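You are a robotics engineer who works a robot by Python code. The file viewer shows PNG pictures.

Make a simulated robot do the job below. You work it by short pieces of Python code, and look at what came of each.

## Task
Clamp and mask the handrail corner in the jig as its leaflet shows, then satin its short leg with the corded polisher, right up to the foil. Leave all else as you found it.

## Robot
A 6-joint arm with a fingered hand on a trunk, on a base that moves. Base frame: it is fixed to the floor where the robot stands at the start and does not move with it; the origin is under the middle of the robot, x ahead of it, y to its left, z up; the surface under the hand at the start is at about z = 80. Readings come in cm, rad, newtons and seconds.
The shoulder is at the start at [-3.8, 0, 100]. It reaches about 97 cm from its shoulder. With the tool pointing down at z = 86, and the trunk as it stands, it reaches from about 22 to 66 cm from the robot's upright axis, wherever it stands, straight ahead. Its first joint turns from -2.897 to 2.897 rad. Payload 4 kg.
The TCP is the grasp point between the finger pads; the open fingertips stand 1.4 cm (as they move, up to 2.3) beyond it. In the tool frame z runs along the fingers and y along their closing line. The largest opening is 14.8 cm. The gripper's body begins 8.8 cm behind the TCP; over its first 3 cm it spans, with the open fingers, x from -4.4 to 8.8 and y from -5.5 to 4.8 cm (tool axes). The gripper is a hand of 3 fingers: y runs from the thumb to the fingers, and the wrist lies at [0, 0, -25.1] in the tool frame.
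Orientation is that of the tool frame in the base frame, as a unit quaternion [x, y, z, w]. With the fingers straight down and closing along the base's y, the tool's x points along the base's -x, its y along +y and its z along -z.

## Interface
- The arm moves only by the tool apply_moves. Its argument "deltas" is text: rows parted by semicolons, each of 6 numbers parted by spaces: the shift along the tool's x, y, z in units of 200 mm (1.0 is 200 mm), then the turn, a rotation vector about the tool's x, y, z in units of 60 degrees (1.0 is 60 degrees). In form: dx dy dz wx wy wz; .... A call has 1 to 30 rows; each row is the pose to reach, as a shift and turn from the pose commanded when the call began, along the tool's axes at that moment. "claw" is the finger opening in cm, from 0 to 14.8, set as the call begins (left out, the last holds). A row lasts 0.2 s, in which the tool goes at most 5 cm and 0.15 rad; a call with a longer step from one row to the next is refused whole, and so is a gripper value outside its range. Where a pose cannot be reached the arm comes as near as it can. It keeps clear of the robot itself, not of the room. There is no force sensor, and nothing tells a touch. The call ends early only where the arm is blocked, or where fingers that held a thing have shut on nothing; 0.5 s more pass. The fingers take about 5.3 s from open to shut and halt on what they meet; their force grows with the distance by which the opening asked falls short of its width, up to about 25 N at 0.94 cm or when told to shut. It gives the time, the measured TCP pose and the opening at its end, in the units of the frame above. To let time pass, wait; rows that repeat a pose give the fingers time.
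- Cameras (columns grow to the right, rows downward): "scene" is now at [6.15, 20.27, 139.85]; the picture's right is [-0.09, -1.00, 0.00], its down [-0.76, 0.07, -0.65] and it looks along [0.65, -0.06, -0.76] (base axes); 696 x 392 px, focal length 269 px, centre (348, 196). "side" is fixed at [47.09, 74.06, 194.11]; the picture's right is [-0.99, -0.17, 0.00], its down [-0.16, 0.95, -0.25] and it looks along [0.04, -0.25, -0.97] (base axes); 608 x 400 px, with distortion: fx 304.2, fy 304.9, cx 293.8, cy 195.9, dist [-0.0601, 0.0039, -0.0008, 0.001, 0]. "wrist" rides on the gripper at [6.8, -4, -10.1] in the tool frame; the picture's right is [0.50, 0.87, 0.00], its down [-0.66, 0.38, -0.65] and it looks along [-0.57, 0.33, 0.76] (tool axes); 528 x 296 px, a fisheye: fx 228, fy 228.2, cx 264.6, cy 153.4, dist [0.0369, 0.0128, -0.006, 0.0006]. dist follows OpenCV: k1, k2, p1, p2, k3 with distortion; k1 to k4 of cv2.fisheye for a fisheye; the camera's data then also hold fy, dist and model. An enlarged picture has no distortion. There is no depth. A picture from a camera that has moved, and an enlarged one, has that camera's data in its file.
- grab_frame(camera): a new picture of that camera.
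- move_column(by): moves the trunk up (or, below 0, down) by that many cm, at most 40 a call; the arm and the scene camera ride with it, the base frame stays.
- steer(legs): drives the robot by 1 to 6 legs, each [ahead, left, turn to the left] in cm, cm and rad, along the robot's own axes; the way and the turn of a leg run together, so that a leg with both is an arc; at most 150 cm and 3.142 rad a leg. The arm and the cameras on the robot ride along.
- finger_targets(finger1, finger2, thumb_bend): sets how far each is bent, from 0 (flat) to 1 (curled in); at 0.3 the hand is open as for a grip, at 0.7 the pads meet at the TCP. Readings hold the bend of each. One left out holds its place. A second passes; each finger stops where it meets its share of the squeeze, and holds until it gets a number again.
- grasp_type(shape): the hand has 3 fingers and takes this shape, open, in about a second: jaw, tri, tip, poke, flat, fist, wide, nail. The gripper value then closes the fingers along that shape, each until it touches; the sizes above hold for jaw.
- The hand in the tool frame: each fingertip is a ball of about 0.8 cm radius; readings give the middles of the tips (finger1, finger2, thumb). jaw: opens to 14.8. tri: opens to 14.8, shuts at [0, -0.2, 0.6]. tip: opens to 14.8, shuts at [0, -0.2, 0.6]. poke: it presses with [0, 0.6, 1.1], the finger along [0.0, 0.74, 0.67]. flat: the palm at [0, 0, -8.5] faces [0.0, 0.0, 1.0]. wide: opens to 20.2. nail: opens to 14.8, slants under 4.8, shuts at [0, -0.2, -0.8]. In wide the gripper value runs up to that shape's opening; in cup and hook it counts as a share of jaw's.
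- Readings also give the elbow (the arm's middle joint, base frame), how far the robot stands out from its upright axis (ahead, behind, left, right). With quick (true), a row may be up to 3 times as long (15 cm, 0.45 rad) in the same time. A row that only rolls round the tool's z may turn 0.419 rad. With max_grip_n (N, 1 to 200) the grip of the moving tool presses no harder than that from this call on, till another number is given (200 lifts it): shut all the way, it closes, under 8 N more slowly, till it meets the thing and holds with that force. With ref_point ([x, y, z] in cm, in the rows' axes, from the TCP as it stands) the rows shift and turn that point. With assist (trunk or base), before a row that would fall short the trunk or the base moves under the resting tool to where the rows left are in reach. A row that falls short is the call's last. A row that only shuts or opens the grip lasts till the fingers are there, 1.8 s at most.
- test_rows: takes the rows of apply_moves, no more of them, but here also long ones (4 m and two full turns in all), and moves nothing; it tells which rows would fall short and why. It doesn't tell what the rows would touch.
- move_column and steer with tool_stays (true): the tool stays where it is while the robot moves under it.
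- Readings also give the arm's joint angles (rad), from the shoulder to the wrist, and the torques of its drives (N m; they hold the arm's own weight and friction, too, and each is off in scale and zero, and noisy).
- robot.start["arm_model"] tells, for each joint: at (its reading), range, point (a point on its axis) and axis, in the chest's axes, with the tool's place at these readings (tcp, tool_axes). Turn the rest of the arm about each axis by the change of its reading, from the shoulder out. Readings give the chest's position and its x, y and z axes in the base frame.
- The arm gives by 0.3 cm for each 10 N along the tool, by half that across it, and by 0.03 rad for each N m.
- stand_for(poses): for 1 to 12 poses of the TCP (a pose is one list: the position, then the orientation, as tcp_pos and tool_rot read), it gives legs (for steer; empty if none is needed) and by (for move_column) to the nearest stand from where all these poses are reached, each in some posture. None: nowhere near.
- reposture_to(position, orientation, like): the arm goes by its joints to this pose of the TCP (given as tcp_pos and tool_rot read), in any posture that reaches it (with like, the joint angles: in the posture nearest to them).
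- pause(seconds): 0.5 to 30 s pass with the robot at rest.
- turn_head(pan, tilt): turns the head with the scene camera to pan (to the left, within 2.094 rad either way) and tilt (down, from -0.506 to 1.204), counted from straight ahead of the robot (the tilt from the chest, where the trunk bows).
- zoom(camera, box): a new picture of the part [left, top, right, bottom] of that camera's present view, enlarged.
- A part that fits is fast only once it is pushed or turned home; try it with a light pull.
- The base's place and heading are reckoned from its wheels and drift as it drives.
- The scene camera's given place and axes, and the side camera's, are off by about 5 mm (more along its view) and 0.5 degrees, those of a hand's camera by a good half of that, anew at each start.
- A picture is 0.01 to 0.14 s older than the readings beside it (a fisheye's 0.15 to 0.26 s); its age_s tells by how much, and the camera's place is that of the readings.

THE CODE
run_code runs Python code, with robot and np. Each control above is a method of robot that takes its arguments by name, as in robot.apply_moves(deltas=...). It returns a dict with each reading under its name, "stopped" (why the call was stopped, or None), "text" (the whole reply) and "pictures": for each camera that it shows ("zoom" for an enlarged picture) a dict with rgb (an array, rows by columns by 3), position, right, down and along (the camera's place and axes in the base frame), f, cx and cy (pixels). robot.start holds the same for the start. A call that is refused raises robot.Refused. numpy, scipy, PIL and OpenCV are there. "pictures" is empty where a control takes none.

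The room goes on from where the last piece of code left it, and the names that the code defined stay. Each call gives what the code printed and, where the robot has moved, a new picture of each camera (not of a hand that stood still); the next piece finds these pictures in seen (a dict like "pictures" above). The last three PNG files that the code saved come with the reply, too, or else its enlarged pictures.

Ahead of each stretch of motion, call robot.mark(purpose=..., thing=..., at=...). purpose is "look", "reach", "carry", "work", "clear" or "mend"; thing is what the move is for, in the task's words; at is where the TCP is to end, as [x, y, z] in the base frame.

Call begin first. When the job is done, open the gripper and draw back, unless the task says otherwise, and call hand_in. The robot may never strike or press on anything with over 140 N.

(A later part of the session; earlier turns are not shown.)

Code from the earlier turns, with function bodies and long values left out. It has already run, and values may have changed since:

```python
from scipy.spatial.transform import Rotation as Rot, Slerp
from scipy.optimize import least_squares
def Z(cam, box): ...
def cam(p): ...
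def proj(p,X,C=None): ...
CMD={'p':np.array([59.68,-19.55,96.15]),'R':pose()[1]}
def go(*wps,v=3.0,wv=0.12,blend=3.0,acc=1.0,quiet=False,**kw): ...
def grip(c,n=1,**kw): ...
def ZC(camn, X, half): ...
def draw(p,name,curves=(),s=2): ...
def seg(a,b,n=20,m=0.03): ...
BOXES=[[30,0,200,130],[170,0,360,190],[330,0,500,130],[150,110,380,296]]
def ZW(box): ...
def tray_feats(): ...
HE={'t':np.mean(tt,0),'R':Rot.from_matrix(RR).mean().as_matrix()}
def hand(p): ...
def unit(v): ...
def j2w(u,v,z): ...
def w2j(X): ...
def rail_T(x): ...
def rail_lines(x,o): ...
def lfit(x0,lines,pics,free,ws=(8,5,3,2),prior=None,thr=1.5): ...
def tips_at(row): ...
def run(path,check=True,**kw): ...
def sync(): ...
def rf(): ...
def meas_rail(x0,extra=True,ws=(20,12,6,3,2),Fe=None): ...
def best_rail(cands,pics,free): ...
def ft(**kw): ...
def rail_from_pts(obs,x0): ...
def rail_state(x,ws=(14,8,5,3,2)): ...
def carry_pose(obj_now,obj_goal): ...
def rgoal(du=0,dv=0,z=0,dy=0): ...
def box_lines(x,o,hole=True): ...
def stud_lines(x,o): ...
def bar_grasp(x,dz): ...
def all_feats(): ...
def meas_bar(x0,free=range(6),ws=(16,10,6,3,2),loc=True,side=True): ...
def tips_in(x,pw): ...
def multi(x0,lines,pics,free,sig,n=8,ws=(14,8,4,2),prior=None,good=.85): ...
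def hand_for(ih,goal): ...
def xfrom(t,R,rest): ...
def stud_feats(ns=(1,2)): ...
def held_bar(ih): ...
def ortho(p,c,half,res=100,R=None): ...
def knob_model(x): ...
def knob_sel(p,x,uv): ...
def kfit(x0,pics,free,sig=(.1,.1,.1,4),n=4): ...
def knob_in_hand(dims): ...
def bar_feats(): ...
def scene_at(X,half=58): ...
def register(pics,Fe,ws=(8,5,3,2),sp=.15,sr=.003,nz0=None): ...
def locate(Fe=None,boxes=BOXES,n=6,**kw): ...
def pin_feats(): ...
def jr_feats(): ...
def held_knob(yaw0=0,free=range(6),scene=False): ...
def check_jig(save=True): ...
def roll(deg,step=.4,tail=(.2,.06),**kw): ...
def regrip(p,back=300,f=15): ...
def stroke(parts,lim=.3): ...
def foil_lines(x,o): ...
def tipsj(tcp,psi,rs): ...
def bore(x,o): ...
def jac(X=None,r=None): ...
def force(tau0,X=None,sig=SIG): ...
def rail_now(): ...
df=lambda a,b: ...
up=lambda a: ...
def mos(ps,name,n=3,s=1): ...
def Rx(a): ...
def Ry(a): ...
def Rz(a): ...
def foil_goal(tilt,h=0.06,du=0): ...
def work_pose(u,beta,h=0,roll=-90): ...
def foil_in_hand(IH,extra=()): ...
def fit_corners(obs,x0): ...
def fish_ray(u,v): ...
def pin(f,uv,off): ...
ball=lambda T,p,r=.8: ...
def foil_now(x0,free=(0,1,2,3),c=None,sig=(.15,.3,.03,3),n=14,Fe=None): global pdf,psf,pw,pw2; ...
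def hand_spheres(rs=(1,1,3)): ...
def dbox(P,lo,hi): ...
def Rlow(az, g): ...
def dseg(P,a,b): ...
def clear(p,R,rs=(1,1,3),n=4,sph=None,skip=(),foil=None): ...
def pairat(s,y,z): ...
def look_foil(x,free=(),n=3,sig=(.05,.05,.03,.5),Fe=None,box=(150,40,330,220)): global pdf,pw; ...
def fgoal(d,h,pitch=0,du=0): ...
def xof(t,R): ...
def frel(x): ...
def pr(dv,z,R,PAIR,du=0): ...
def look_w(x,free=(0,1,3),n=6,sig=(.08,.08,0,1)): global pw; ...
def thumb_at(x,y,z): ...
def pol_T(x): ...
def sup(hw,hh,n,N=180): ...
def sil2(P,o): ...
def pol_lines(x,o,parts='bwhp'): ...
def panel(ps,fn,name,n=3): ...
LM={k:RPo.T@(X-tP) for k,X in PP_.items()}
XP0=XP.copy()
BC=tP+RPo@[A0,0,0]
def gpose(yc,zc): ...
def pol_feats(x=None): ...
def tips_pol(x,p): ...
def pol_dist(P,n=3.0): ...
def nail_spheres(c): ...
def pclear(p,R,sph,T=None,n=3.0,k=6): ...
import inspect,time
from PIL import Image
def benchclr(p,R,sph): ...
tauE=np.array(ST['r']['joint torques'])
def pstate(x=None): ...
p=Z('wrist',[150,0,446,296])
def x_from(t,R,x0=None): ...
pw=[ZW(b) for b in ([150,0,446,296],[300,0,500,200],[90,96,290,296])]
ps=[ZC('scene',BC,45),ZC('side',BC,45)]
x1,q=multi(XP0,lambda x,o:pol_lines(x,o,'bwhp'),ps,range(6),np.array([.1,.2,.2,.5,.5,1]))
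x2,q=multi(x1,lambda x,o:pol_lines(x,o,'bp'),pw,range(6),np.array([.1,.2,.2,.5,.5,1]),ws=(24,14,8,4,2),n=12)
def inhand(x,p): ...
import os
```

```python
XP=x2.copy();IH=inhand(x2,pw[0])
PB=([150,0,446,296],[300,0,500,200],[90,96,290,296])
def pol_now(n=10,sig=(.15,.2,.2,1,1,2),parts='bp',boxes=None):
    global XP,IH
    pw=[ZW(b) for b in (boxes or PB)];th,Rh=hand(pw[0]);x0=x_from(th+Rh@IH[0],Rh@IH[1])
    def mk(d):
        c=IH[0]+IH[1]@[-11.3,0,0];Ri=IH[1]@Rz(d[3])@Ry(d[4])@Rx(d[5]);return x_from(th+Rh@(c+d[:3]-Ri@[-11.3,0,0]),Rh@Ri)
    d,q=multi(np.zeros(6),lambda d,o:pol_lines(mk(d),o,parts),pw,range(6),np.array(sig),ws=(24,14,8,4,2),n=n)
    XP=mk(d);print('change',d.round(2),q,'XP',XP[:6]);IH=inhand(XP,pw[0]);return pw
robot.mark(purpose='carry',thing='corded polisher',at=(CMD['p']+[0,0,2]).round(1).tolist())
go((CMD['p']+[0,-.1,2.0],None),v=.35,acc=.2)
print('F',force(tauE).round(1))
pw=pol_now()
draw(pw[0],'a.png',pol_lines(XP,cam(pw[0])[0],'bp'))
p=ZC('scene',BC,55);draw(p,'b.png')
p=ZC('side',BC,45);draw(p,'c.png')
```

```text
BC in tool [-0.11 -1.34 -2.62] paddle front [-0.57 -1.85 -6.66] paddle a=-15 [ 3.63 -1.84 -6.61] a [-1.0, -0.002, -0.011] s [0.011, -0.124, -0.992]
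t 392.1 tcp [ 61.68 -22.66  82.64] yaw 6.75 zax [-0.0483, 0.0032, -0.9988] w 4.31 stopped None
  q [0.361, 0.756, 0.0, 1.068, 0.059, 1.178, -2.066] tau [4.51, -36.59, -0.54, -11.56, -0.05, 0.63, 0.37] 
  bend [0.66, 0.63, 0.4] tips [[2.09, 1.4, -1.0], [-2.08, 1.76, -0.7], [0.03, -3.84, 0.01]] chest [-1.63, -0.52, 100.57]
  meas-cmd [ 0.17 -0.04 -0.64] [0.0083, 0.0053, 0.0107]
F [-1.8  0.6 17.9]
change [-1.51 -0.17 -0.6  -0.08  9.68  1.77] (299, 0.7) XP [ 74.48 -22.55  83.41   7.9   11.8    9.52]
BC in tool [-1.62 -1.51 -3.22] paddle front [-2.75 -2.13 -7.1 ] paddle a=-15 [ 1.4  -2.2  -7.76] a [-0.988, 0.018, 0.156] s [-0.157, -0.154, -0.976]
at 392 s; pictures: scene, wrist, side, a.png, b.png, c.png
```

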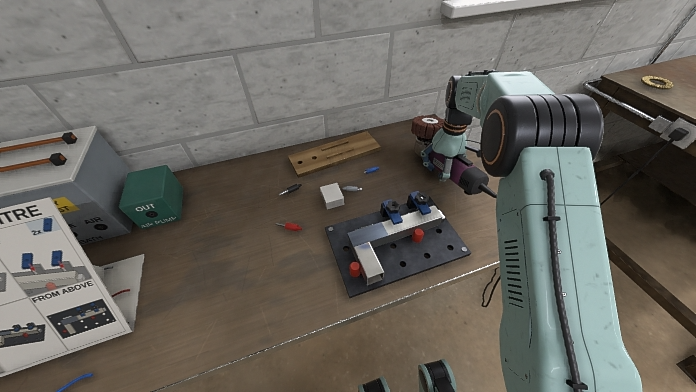

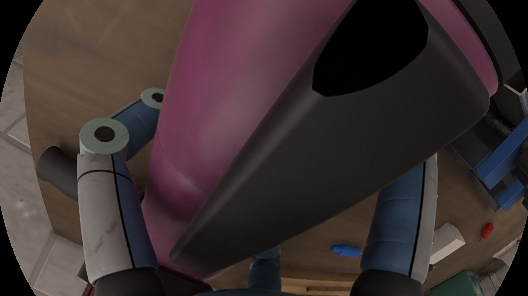

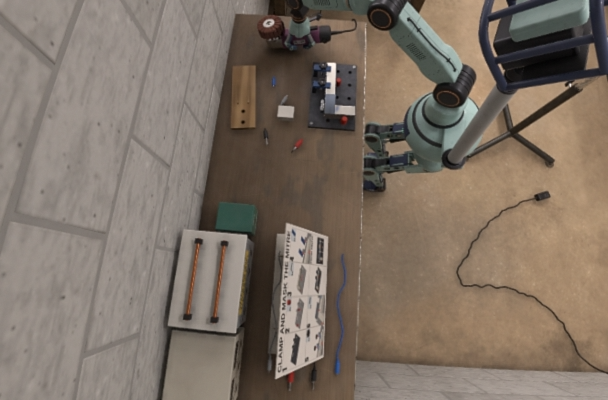

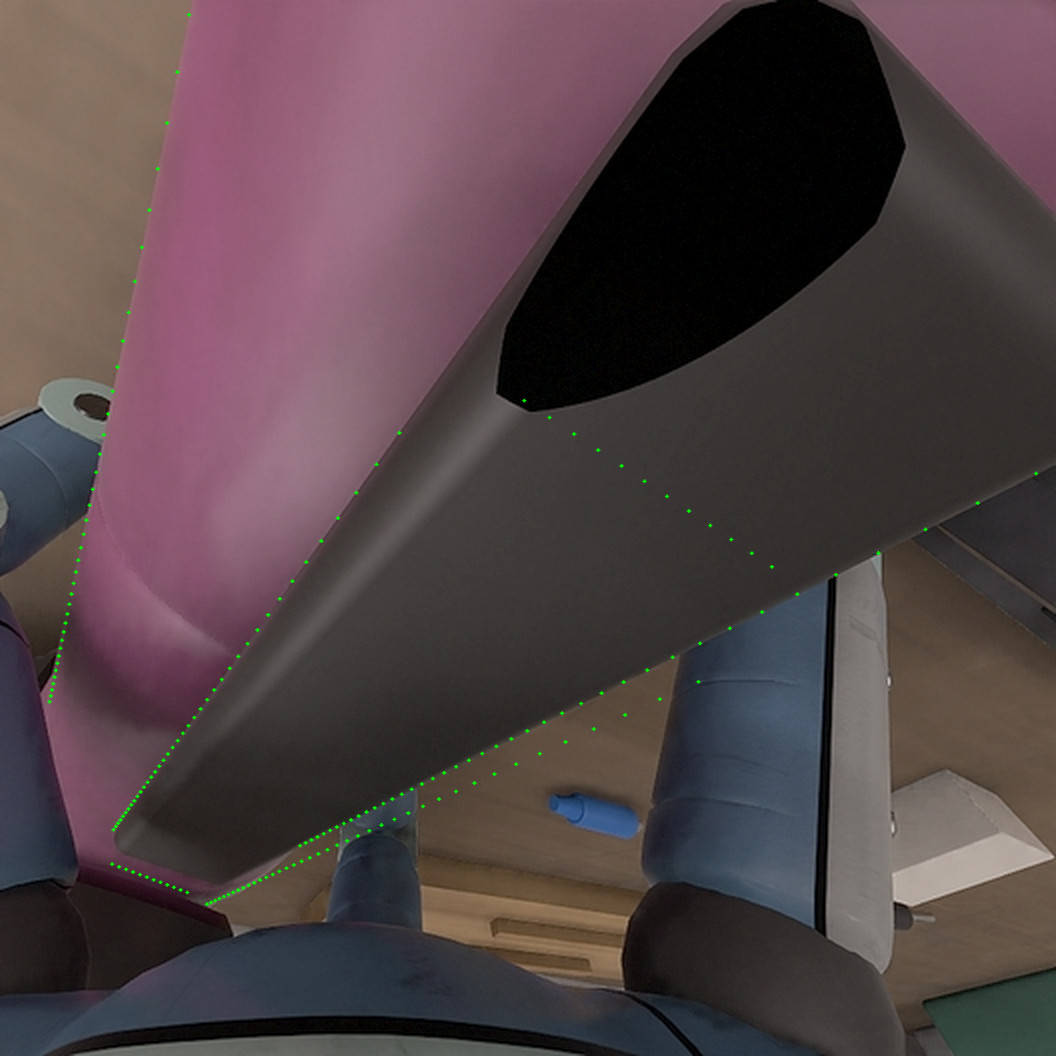

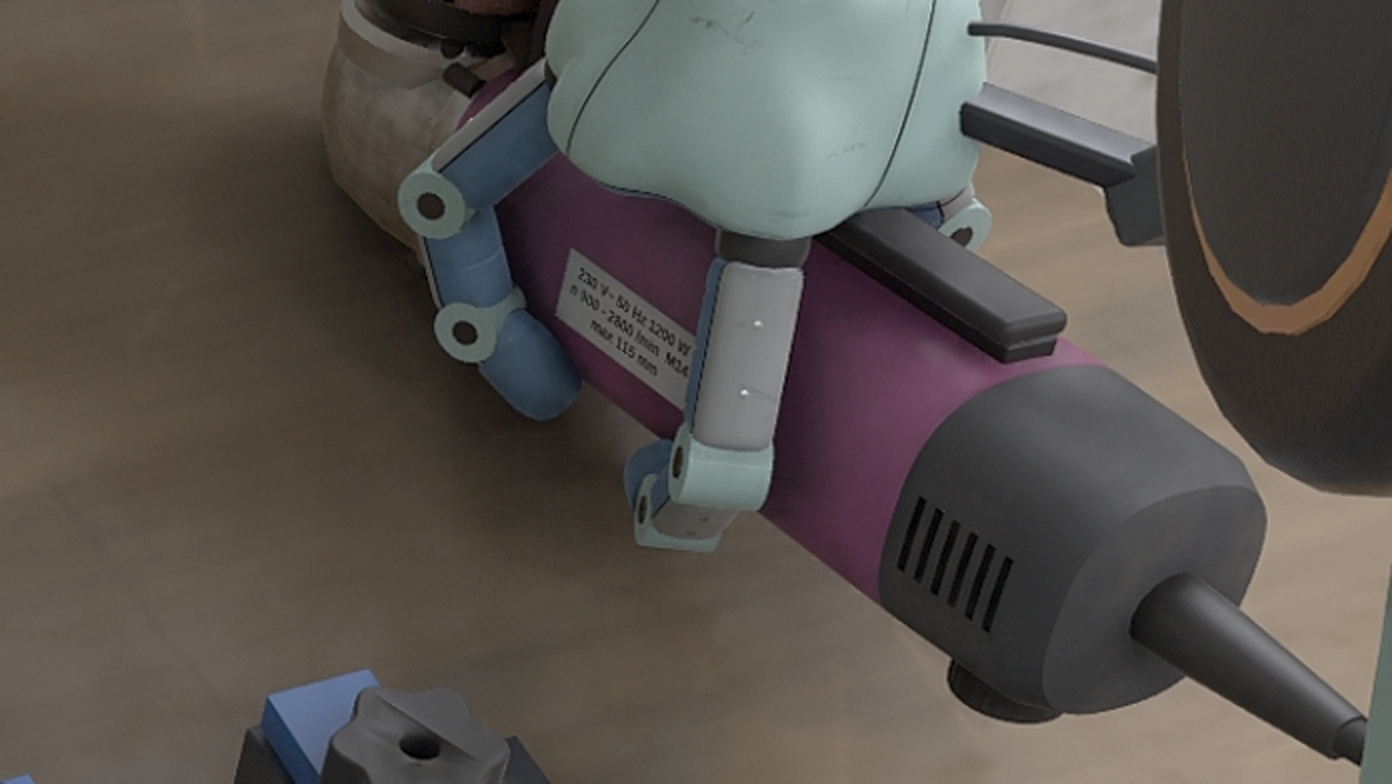

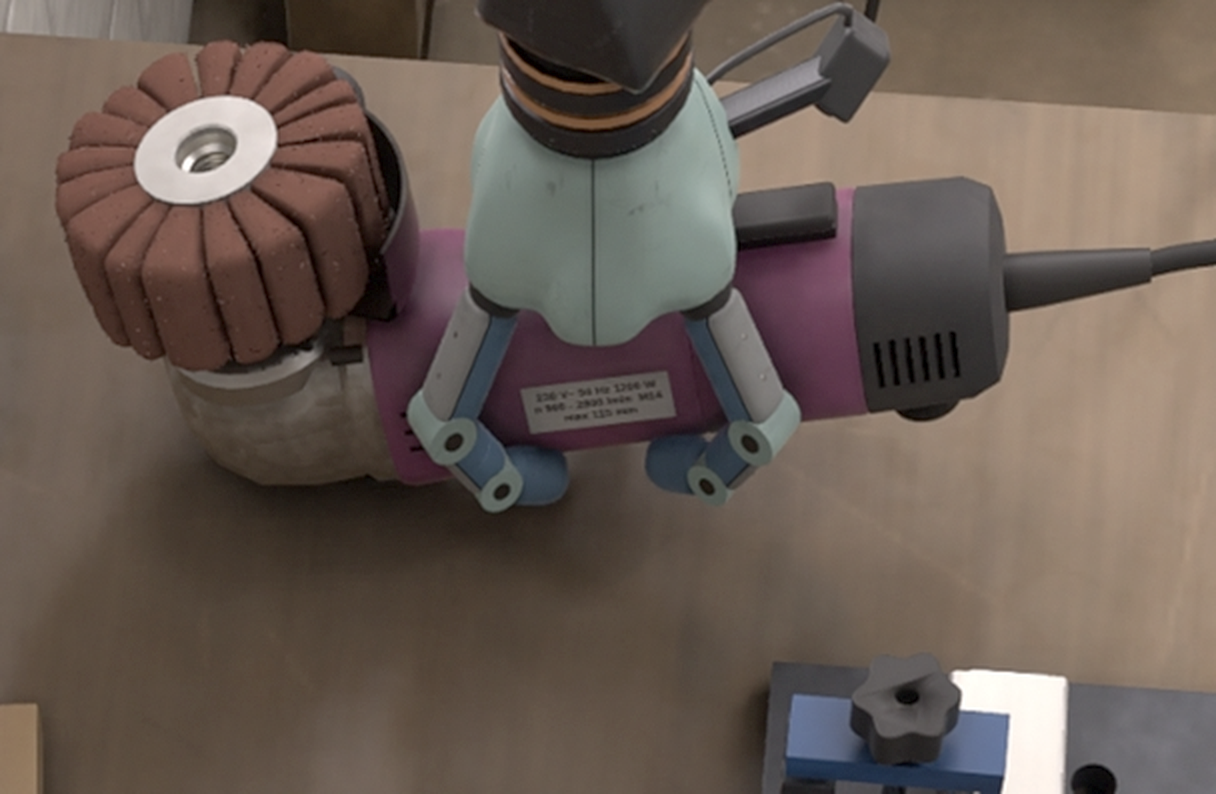

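```python
t,R=pol_T(XP);WC=t+R@[0,0,6.7]
a=ZC('side',WC,30);time.sleep(.4);b=ZC('side',WC,30)
print(a['rd'].get('time_s'),b['rd'].get('time_s'),np.abs(a['rgb'].astype(float)-b['rgb']).mean())
Image.fromarray(np.hstack([a['rgb'],b['rgb']])).save('a.png')
p=ZC('scene',t+R@[-17,0,4],22);draw(p,'b.png')
p=ZC('side',t+R@[-17,0,4],22);draw(p,'c.png')
```

```text
392.1 392.1 0.8321084117725043
at 392 s; pictures: a.png, b.png, c.png
```

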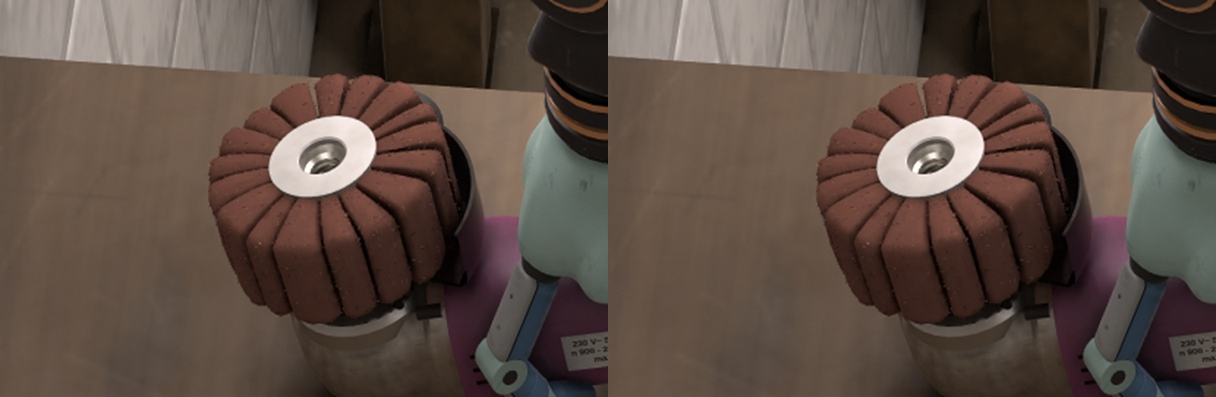

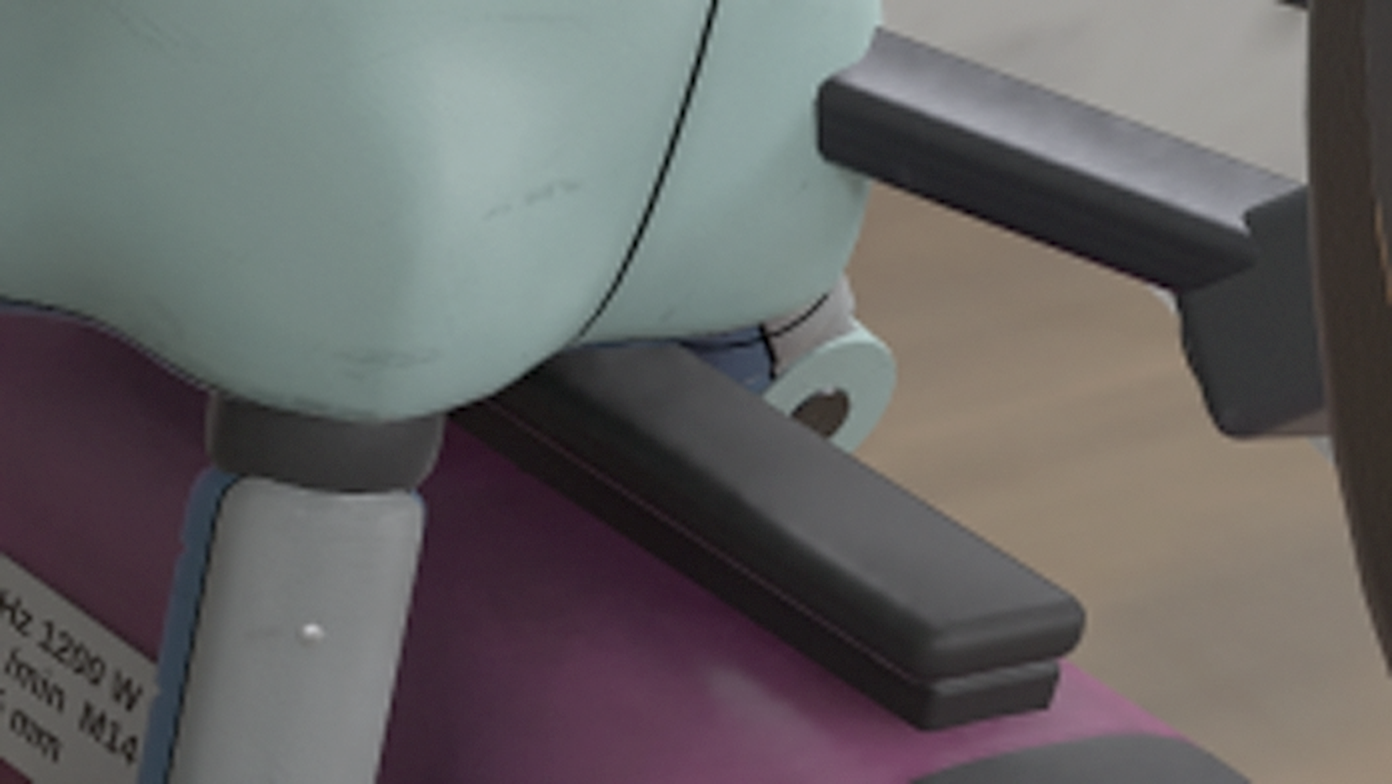

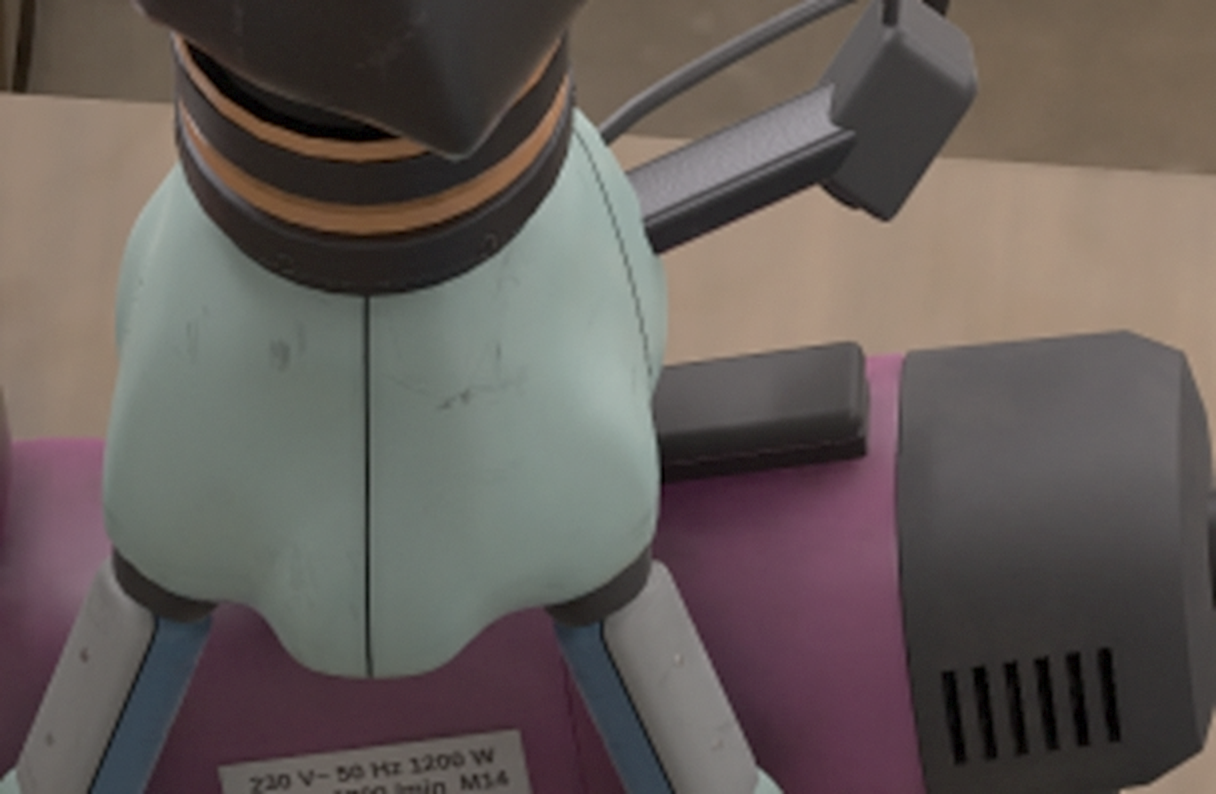

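```python
robot.mark(purpose='reach',thing='corded polisher',at=CMD['p'].round(1).tolist())
grip(2.0,5)
print('F',force(tauE).round(1))
t,R=pol_T(XP)
p=ZW(PB[0]);draw(p,'a.png')
p=ZC('scene',BC,55);draw(p,'b.png')
p=ZC('side',BC,45);draw(p,'c.png');print(p['rd']['time_s'])
```

```text
t 393.6 tcp [ 61.57 -22.8   82.64] yaw 6.53 zax [-0.0541, 0.0009, -0.9985] w 1.62 stopped None
  q [0.361, 0.757, 0.0, 1.068, 0.056, 1.182, -2.061] tau [3.05, -38.27, -0.38, -12.56, 0.43, -0.36, 0.22] 
  bend [0.74, 0.73, 0.55] tips [[0.84, 0.72, -0.98], [-0.83, 1.17, -0.83], [-0.02, -2.67, -0.48]] chest [-1.68, -0.52, 100.57]
F [ 2.7  1.1 18.2]
393.6
at 394 s; pictures: scene, wrist, side, a.png, b.png, c.png
```

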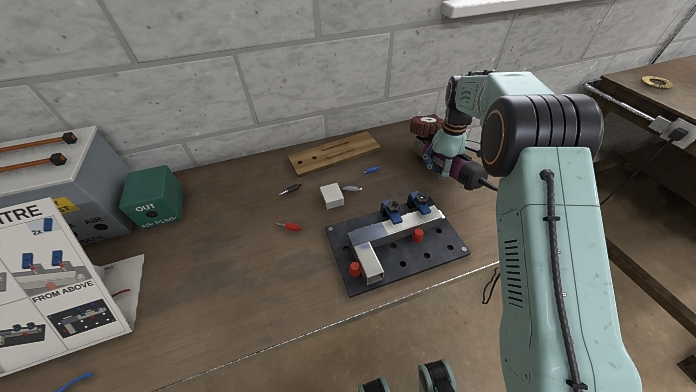

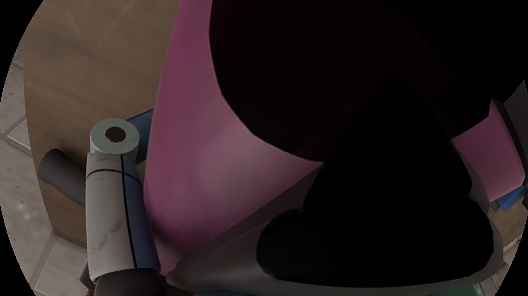

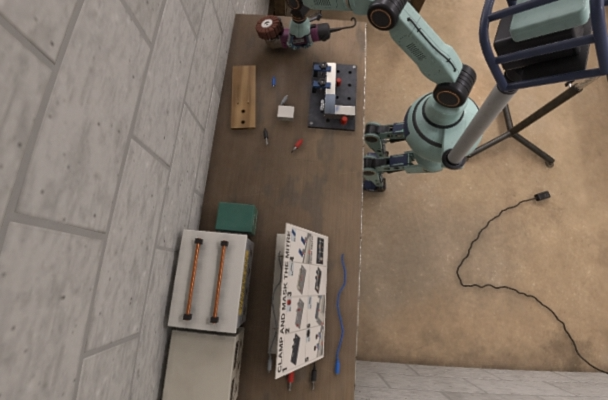

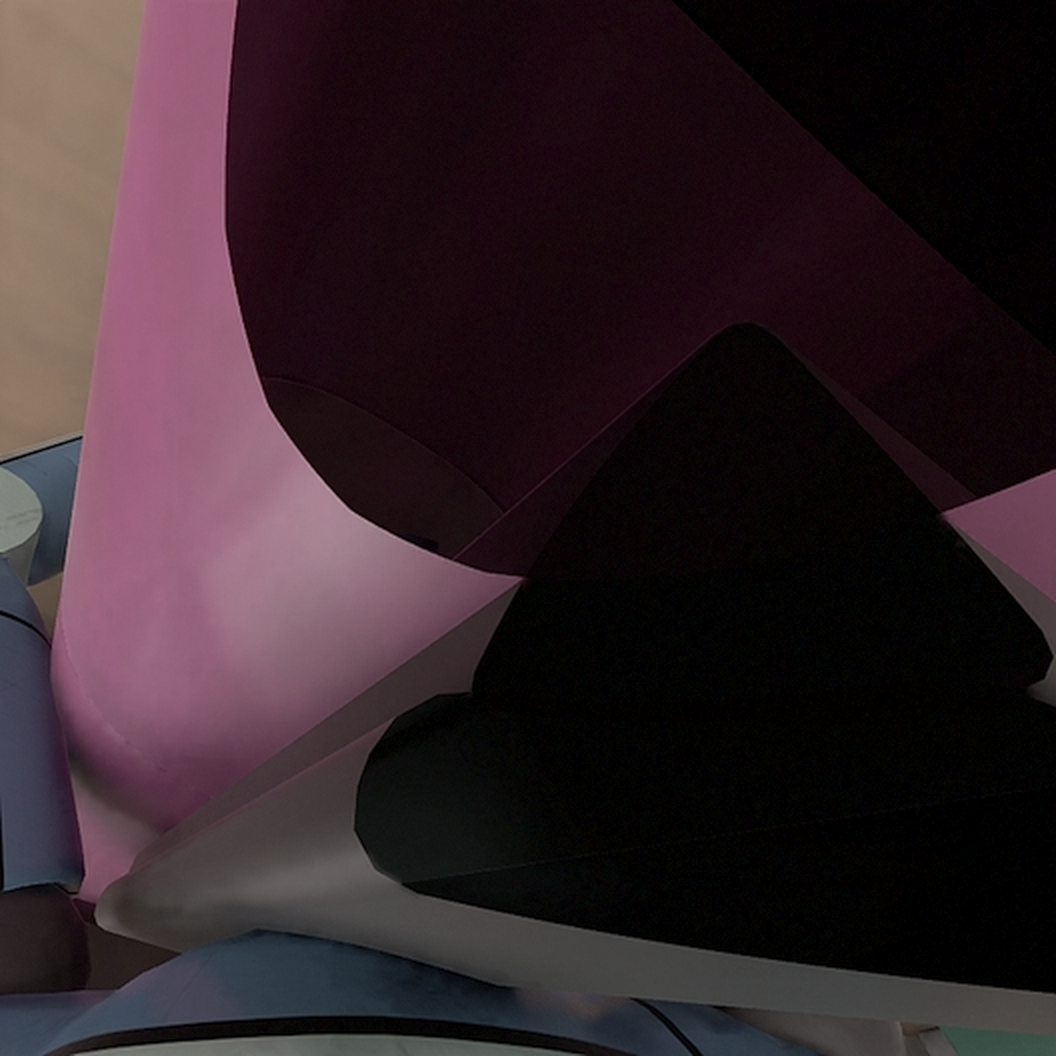

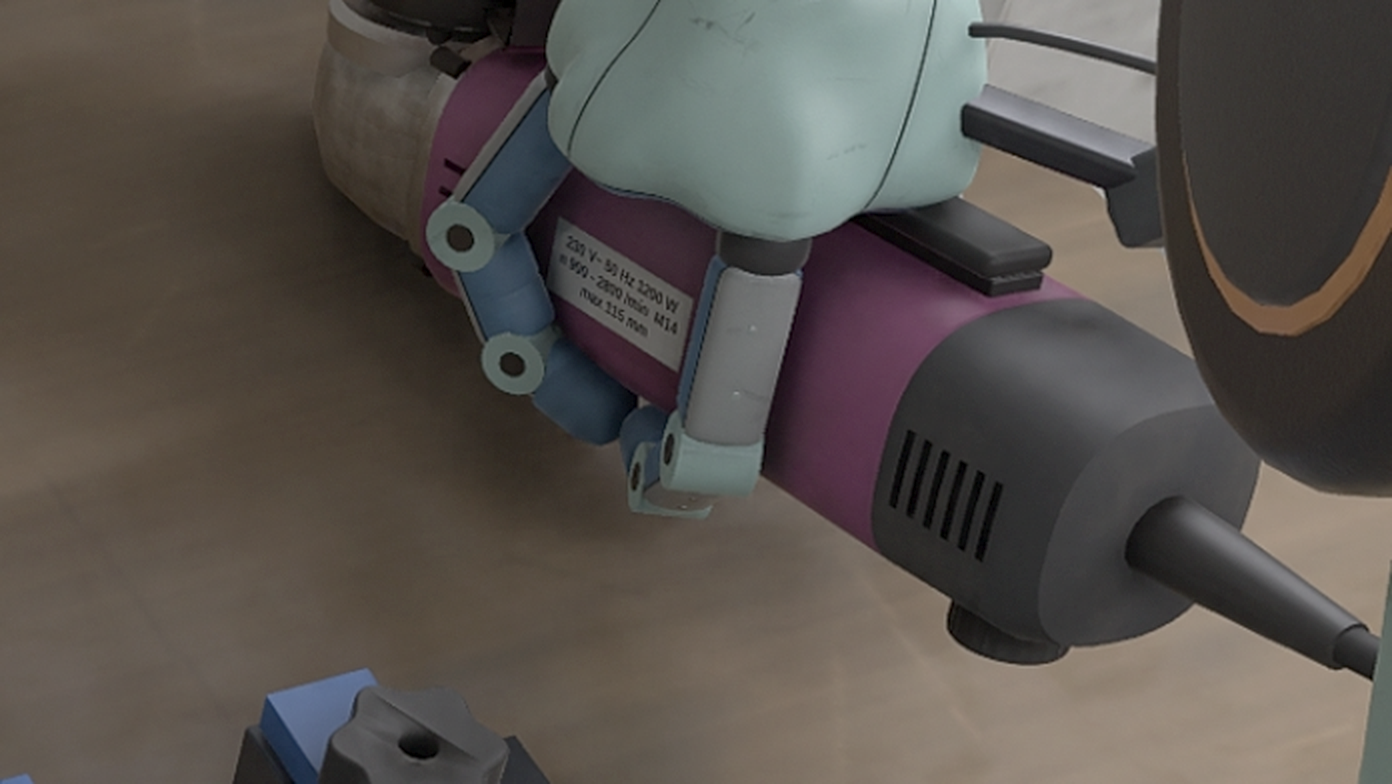

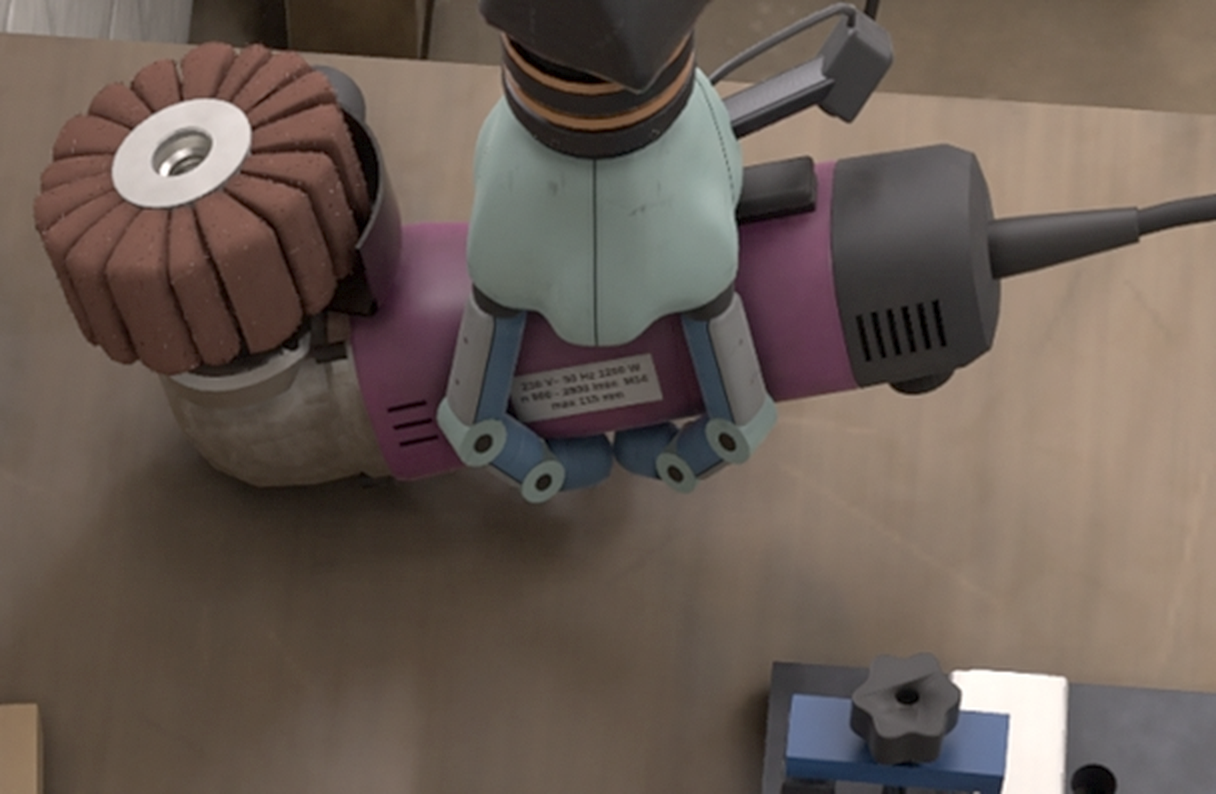

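```python
def pol_lines2(x,o,parts='bwhl'):
    t,R=pol_T(x);L=pol_lines(x,o,parts);oc=R.T@(o-t)
    if 'l' in parts:
        for a,b in (('lTF','lTR'),('lTR','lBR'),('lBR','lBF'),('lBF','lTF')):
            X=seg(LM[a],LM[b],24)[2:-2];L.append(t+X@R.T if oc[1]>15 else np.full((20,3),1e3))
    return L
def pfit(obs,x0):
    def f(y):
        x=x0.copy();x[:6]=y;t,R=pol_T(x);return np.concatenate([proj(p,(t+R@(LM[k] if isinstance(k,str) else np.array(k)))[None])[0]-np.array(uv)/2 for p,k,uv in obs])
    s=least_squares(f,x0[:6]);x=x0.copy();x[:6]=s.x;print('res',np.abs(s.fun).max().round(2));return x
pa=ZC('scene',BC,55);pb=ZC('side',BC,45)
x=pfit([(pa,'lTF',(558,218)),(pa,'lBF',(548,283)),(pa,'lTR',(693,296)),(pa,'lBR',(681,370)),(pb,'lTR',(652,354)),(pb,'lBR',(661,399)),(pb,'hub',(182,153)),(pa,'pRL',(990,254)),(pa,'pRR',(1048,242))],XP);print(x[:6])
t,R=pol_T(x);pc=ZC('scene',t+R@[-6,0,3],50)
x3,q=lfit(x,lambda x,o:pol_lines2(x,o,'whl'),[pa,pb,pc],range(6),ws=(3,2));print(x3[:6],q)
w=ZW(PB[0]);inhand(x,w);IH=inhand(x3,w);XP=x3;tips_pol(XP,w)
draw(pc,'a.png',pol_lines2(XP,cam(pc)[0],'bwhlp'));draw(pb,'b.png',pol_lines2(XP,cam(pb)[0],'bwhlp'))
p=ZC('scene',t+R@[-19,0,4],14);draw(p,'c.png');print(p['rd']['time_s'])
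```

```text
res 2.69
[ 73.55 -22.52  83.85   7.56  15.11   5.38]
[ 73.58 -22.42  83.77   8.02  14.76   7.08] (434, 0.48)
BC in tool [-0.94 -1.3  -4.23] paddle front [-2.28 -1.62 -8.08] paddle a=-15 [ 1.83 -1.69 -8.96] a [-0.978, 0.016, 0.209] s [-0.21, -0.081, -0.974]
BC in tool [-0.97 -1.3  -4.09] paddle front [-2.29 -1.73 -7.94] paddle a=-15 [ 1.82 -1.83 -8.79] a [-0.979, 0.024, 0.203] s [-0.205, -0.109, -0.973]
tips in polisher [[-12.39, 1.66, -3.62], [-10.71, 2.09, -3.47], [-11.53, -1.77, -3.56]] palm [-13.11   1.78   3.95] tip z [83.66 83.42 83.08]
393.6
at 394 s; pictures: a.png, b.png, c.png
```

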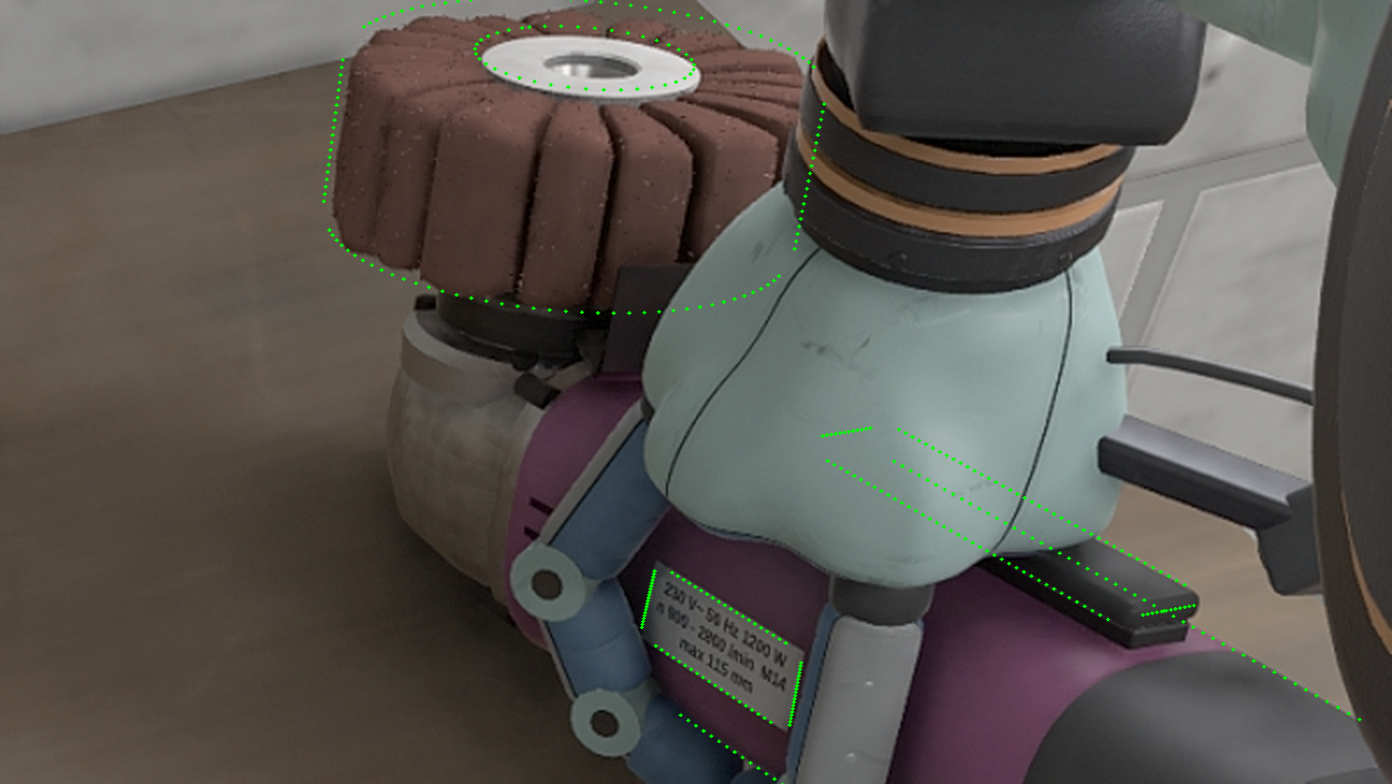

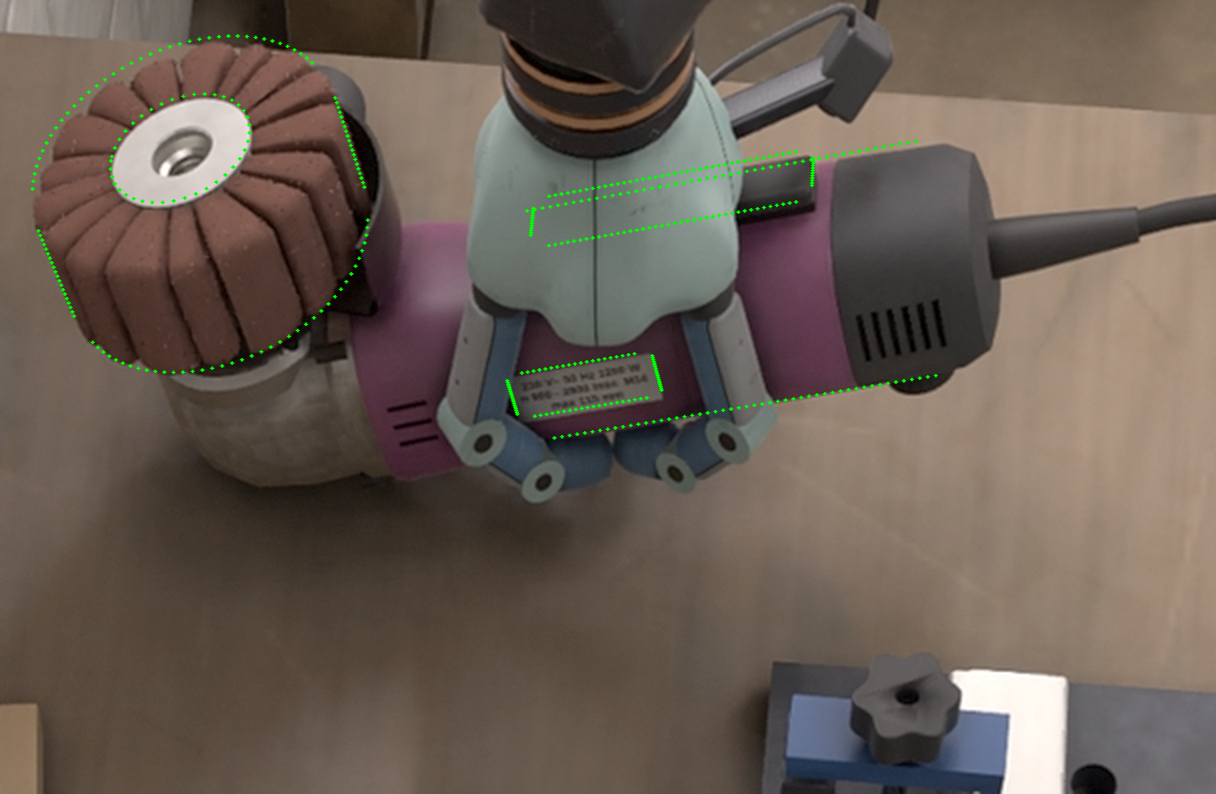

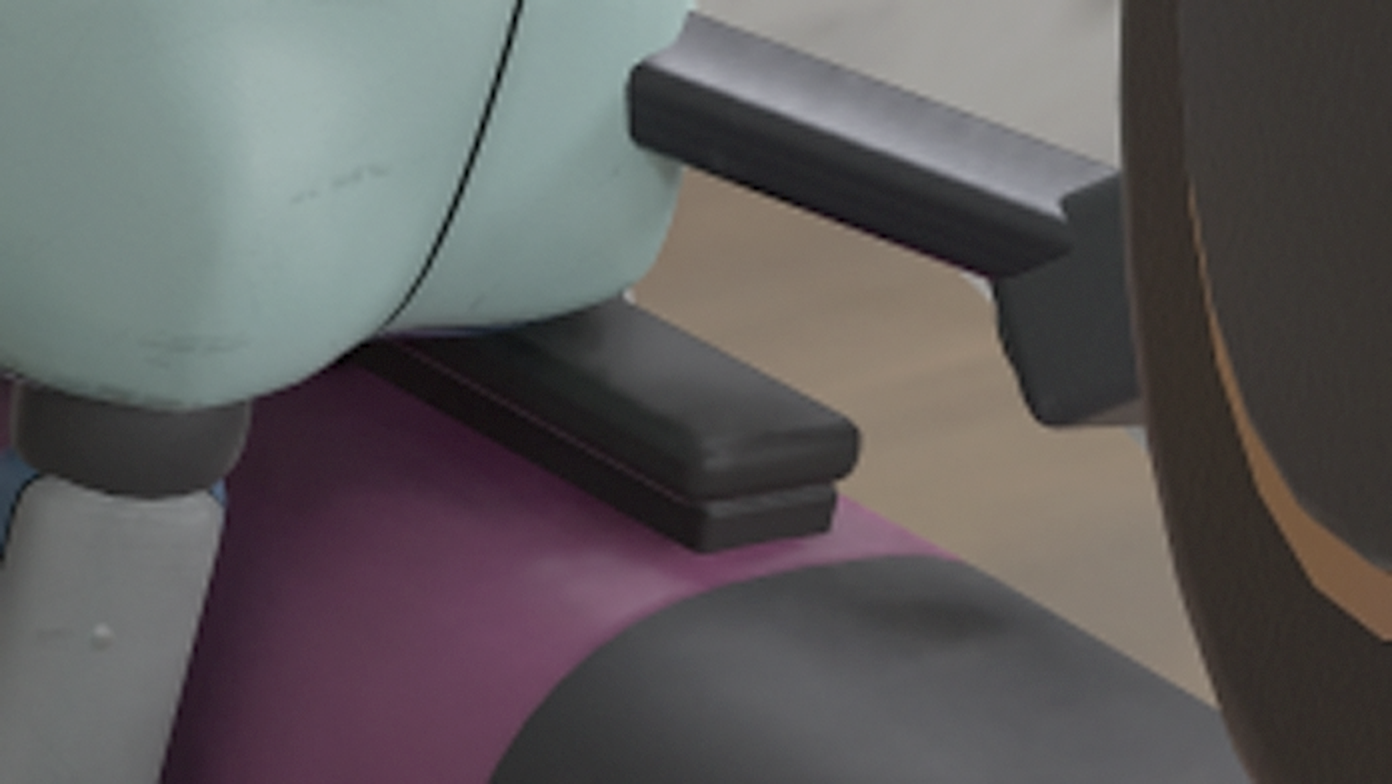

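```python
GRIP0=(CMD['p'].copy(),CMD['R'].copy());IH0=IH
robot.mark(purpose='carry',thing='corded polisher',at=(CMD['p']+[0,0,4]).round(1).tolist())
go((CMD['p']+[0,0,4.0],None),v=.6,acc=.12,claw=0.6)
print('F',force(tauE).round(1))
def pol_pred():
    w=ZW(PB[0]);th,Rh=hand(w);return x_from(th+Rh@IH[0],Rh@IH[1]),w
x,w=pol_pred();t,R=pol_T(x)
pc=ZC('scene',t+R@[-10,0,3],60);pb=ZC('side',t+R@[-10,0,3],45)
draw(pc,'a.png',pol_lines2(x,cam(pc)[0],'bwhlp'));draw(pb,'b.png',pol_lines2(x,cam(pb)[0],'bwhlp'))
p=ZC('scene',t+R@[-19,0,4],14);draw(p,'c.png');print(p['rd']['time_s'])
```

```text
t 397.3 tcp [ 61.57 -22.71  87.22] yaw 6.19 zax [-0.0478, -0.0046, -0.9988] w 0.95 stopped None
  q [0.363, 0.703, 0.0, 1.033, 0.051, 1.264, -2.053] tau [4.38, -42.47, -0.5, -15.15, 0.01, -0.8, 0.28] 
  bend [0.74, 0.73, 0.57] tips [[0.6, 0.79, -0.92], [-0.72, 1.3, -0.77], [-0.06, -2.46, -0.17]] chest [-1.61, -0.54, 100.57]
  meas-cmd [ 0.06 -0.09 -0.06] [0.0001, 0.0048, 0.0009]
F [ 3.9 -1.1 24.4]
397.3
at 402 s; pictures: scene, wrist, side, a.png, b.png, c.png
```

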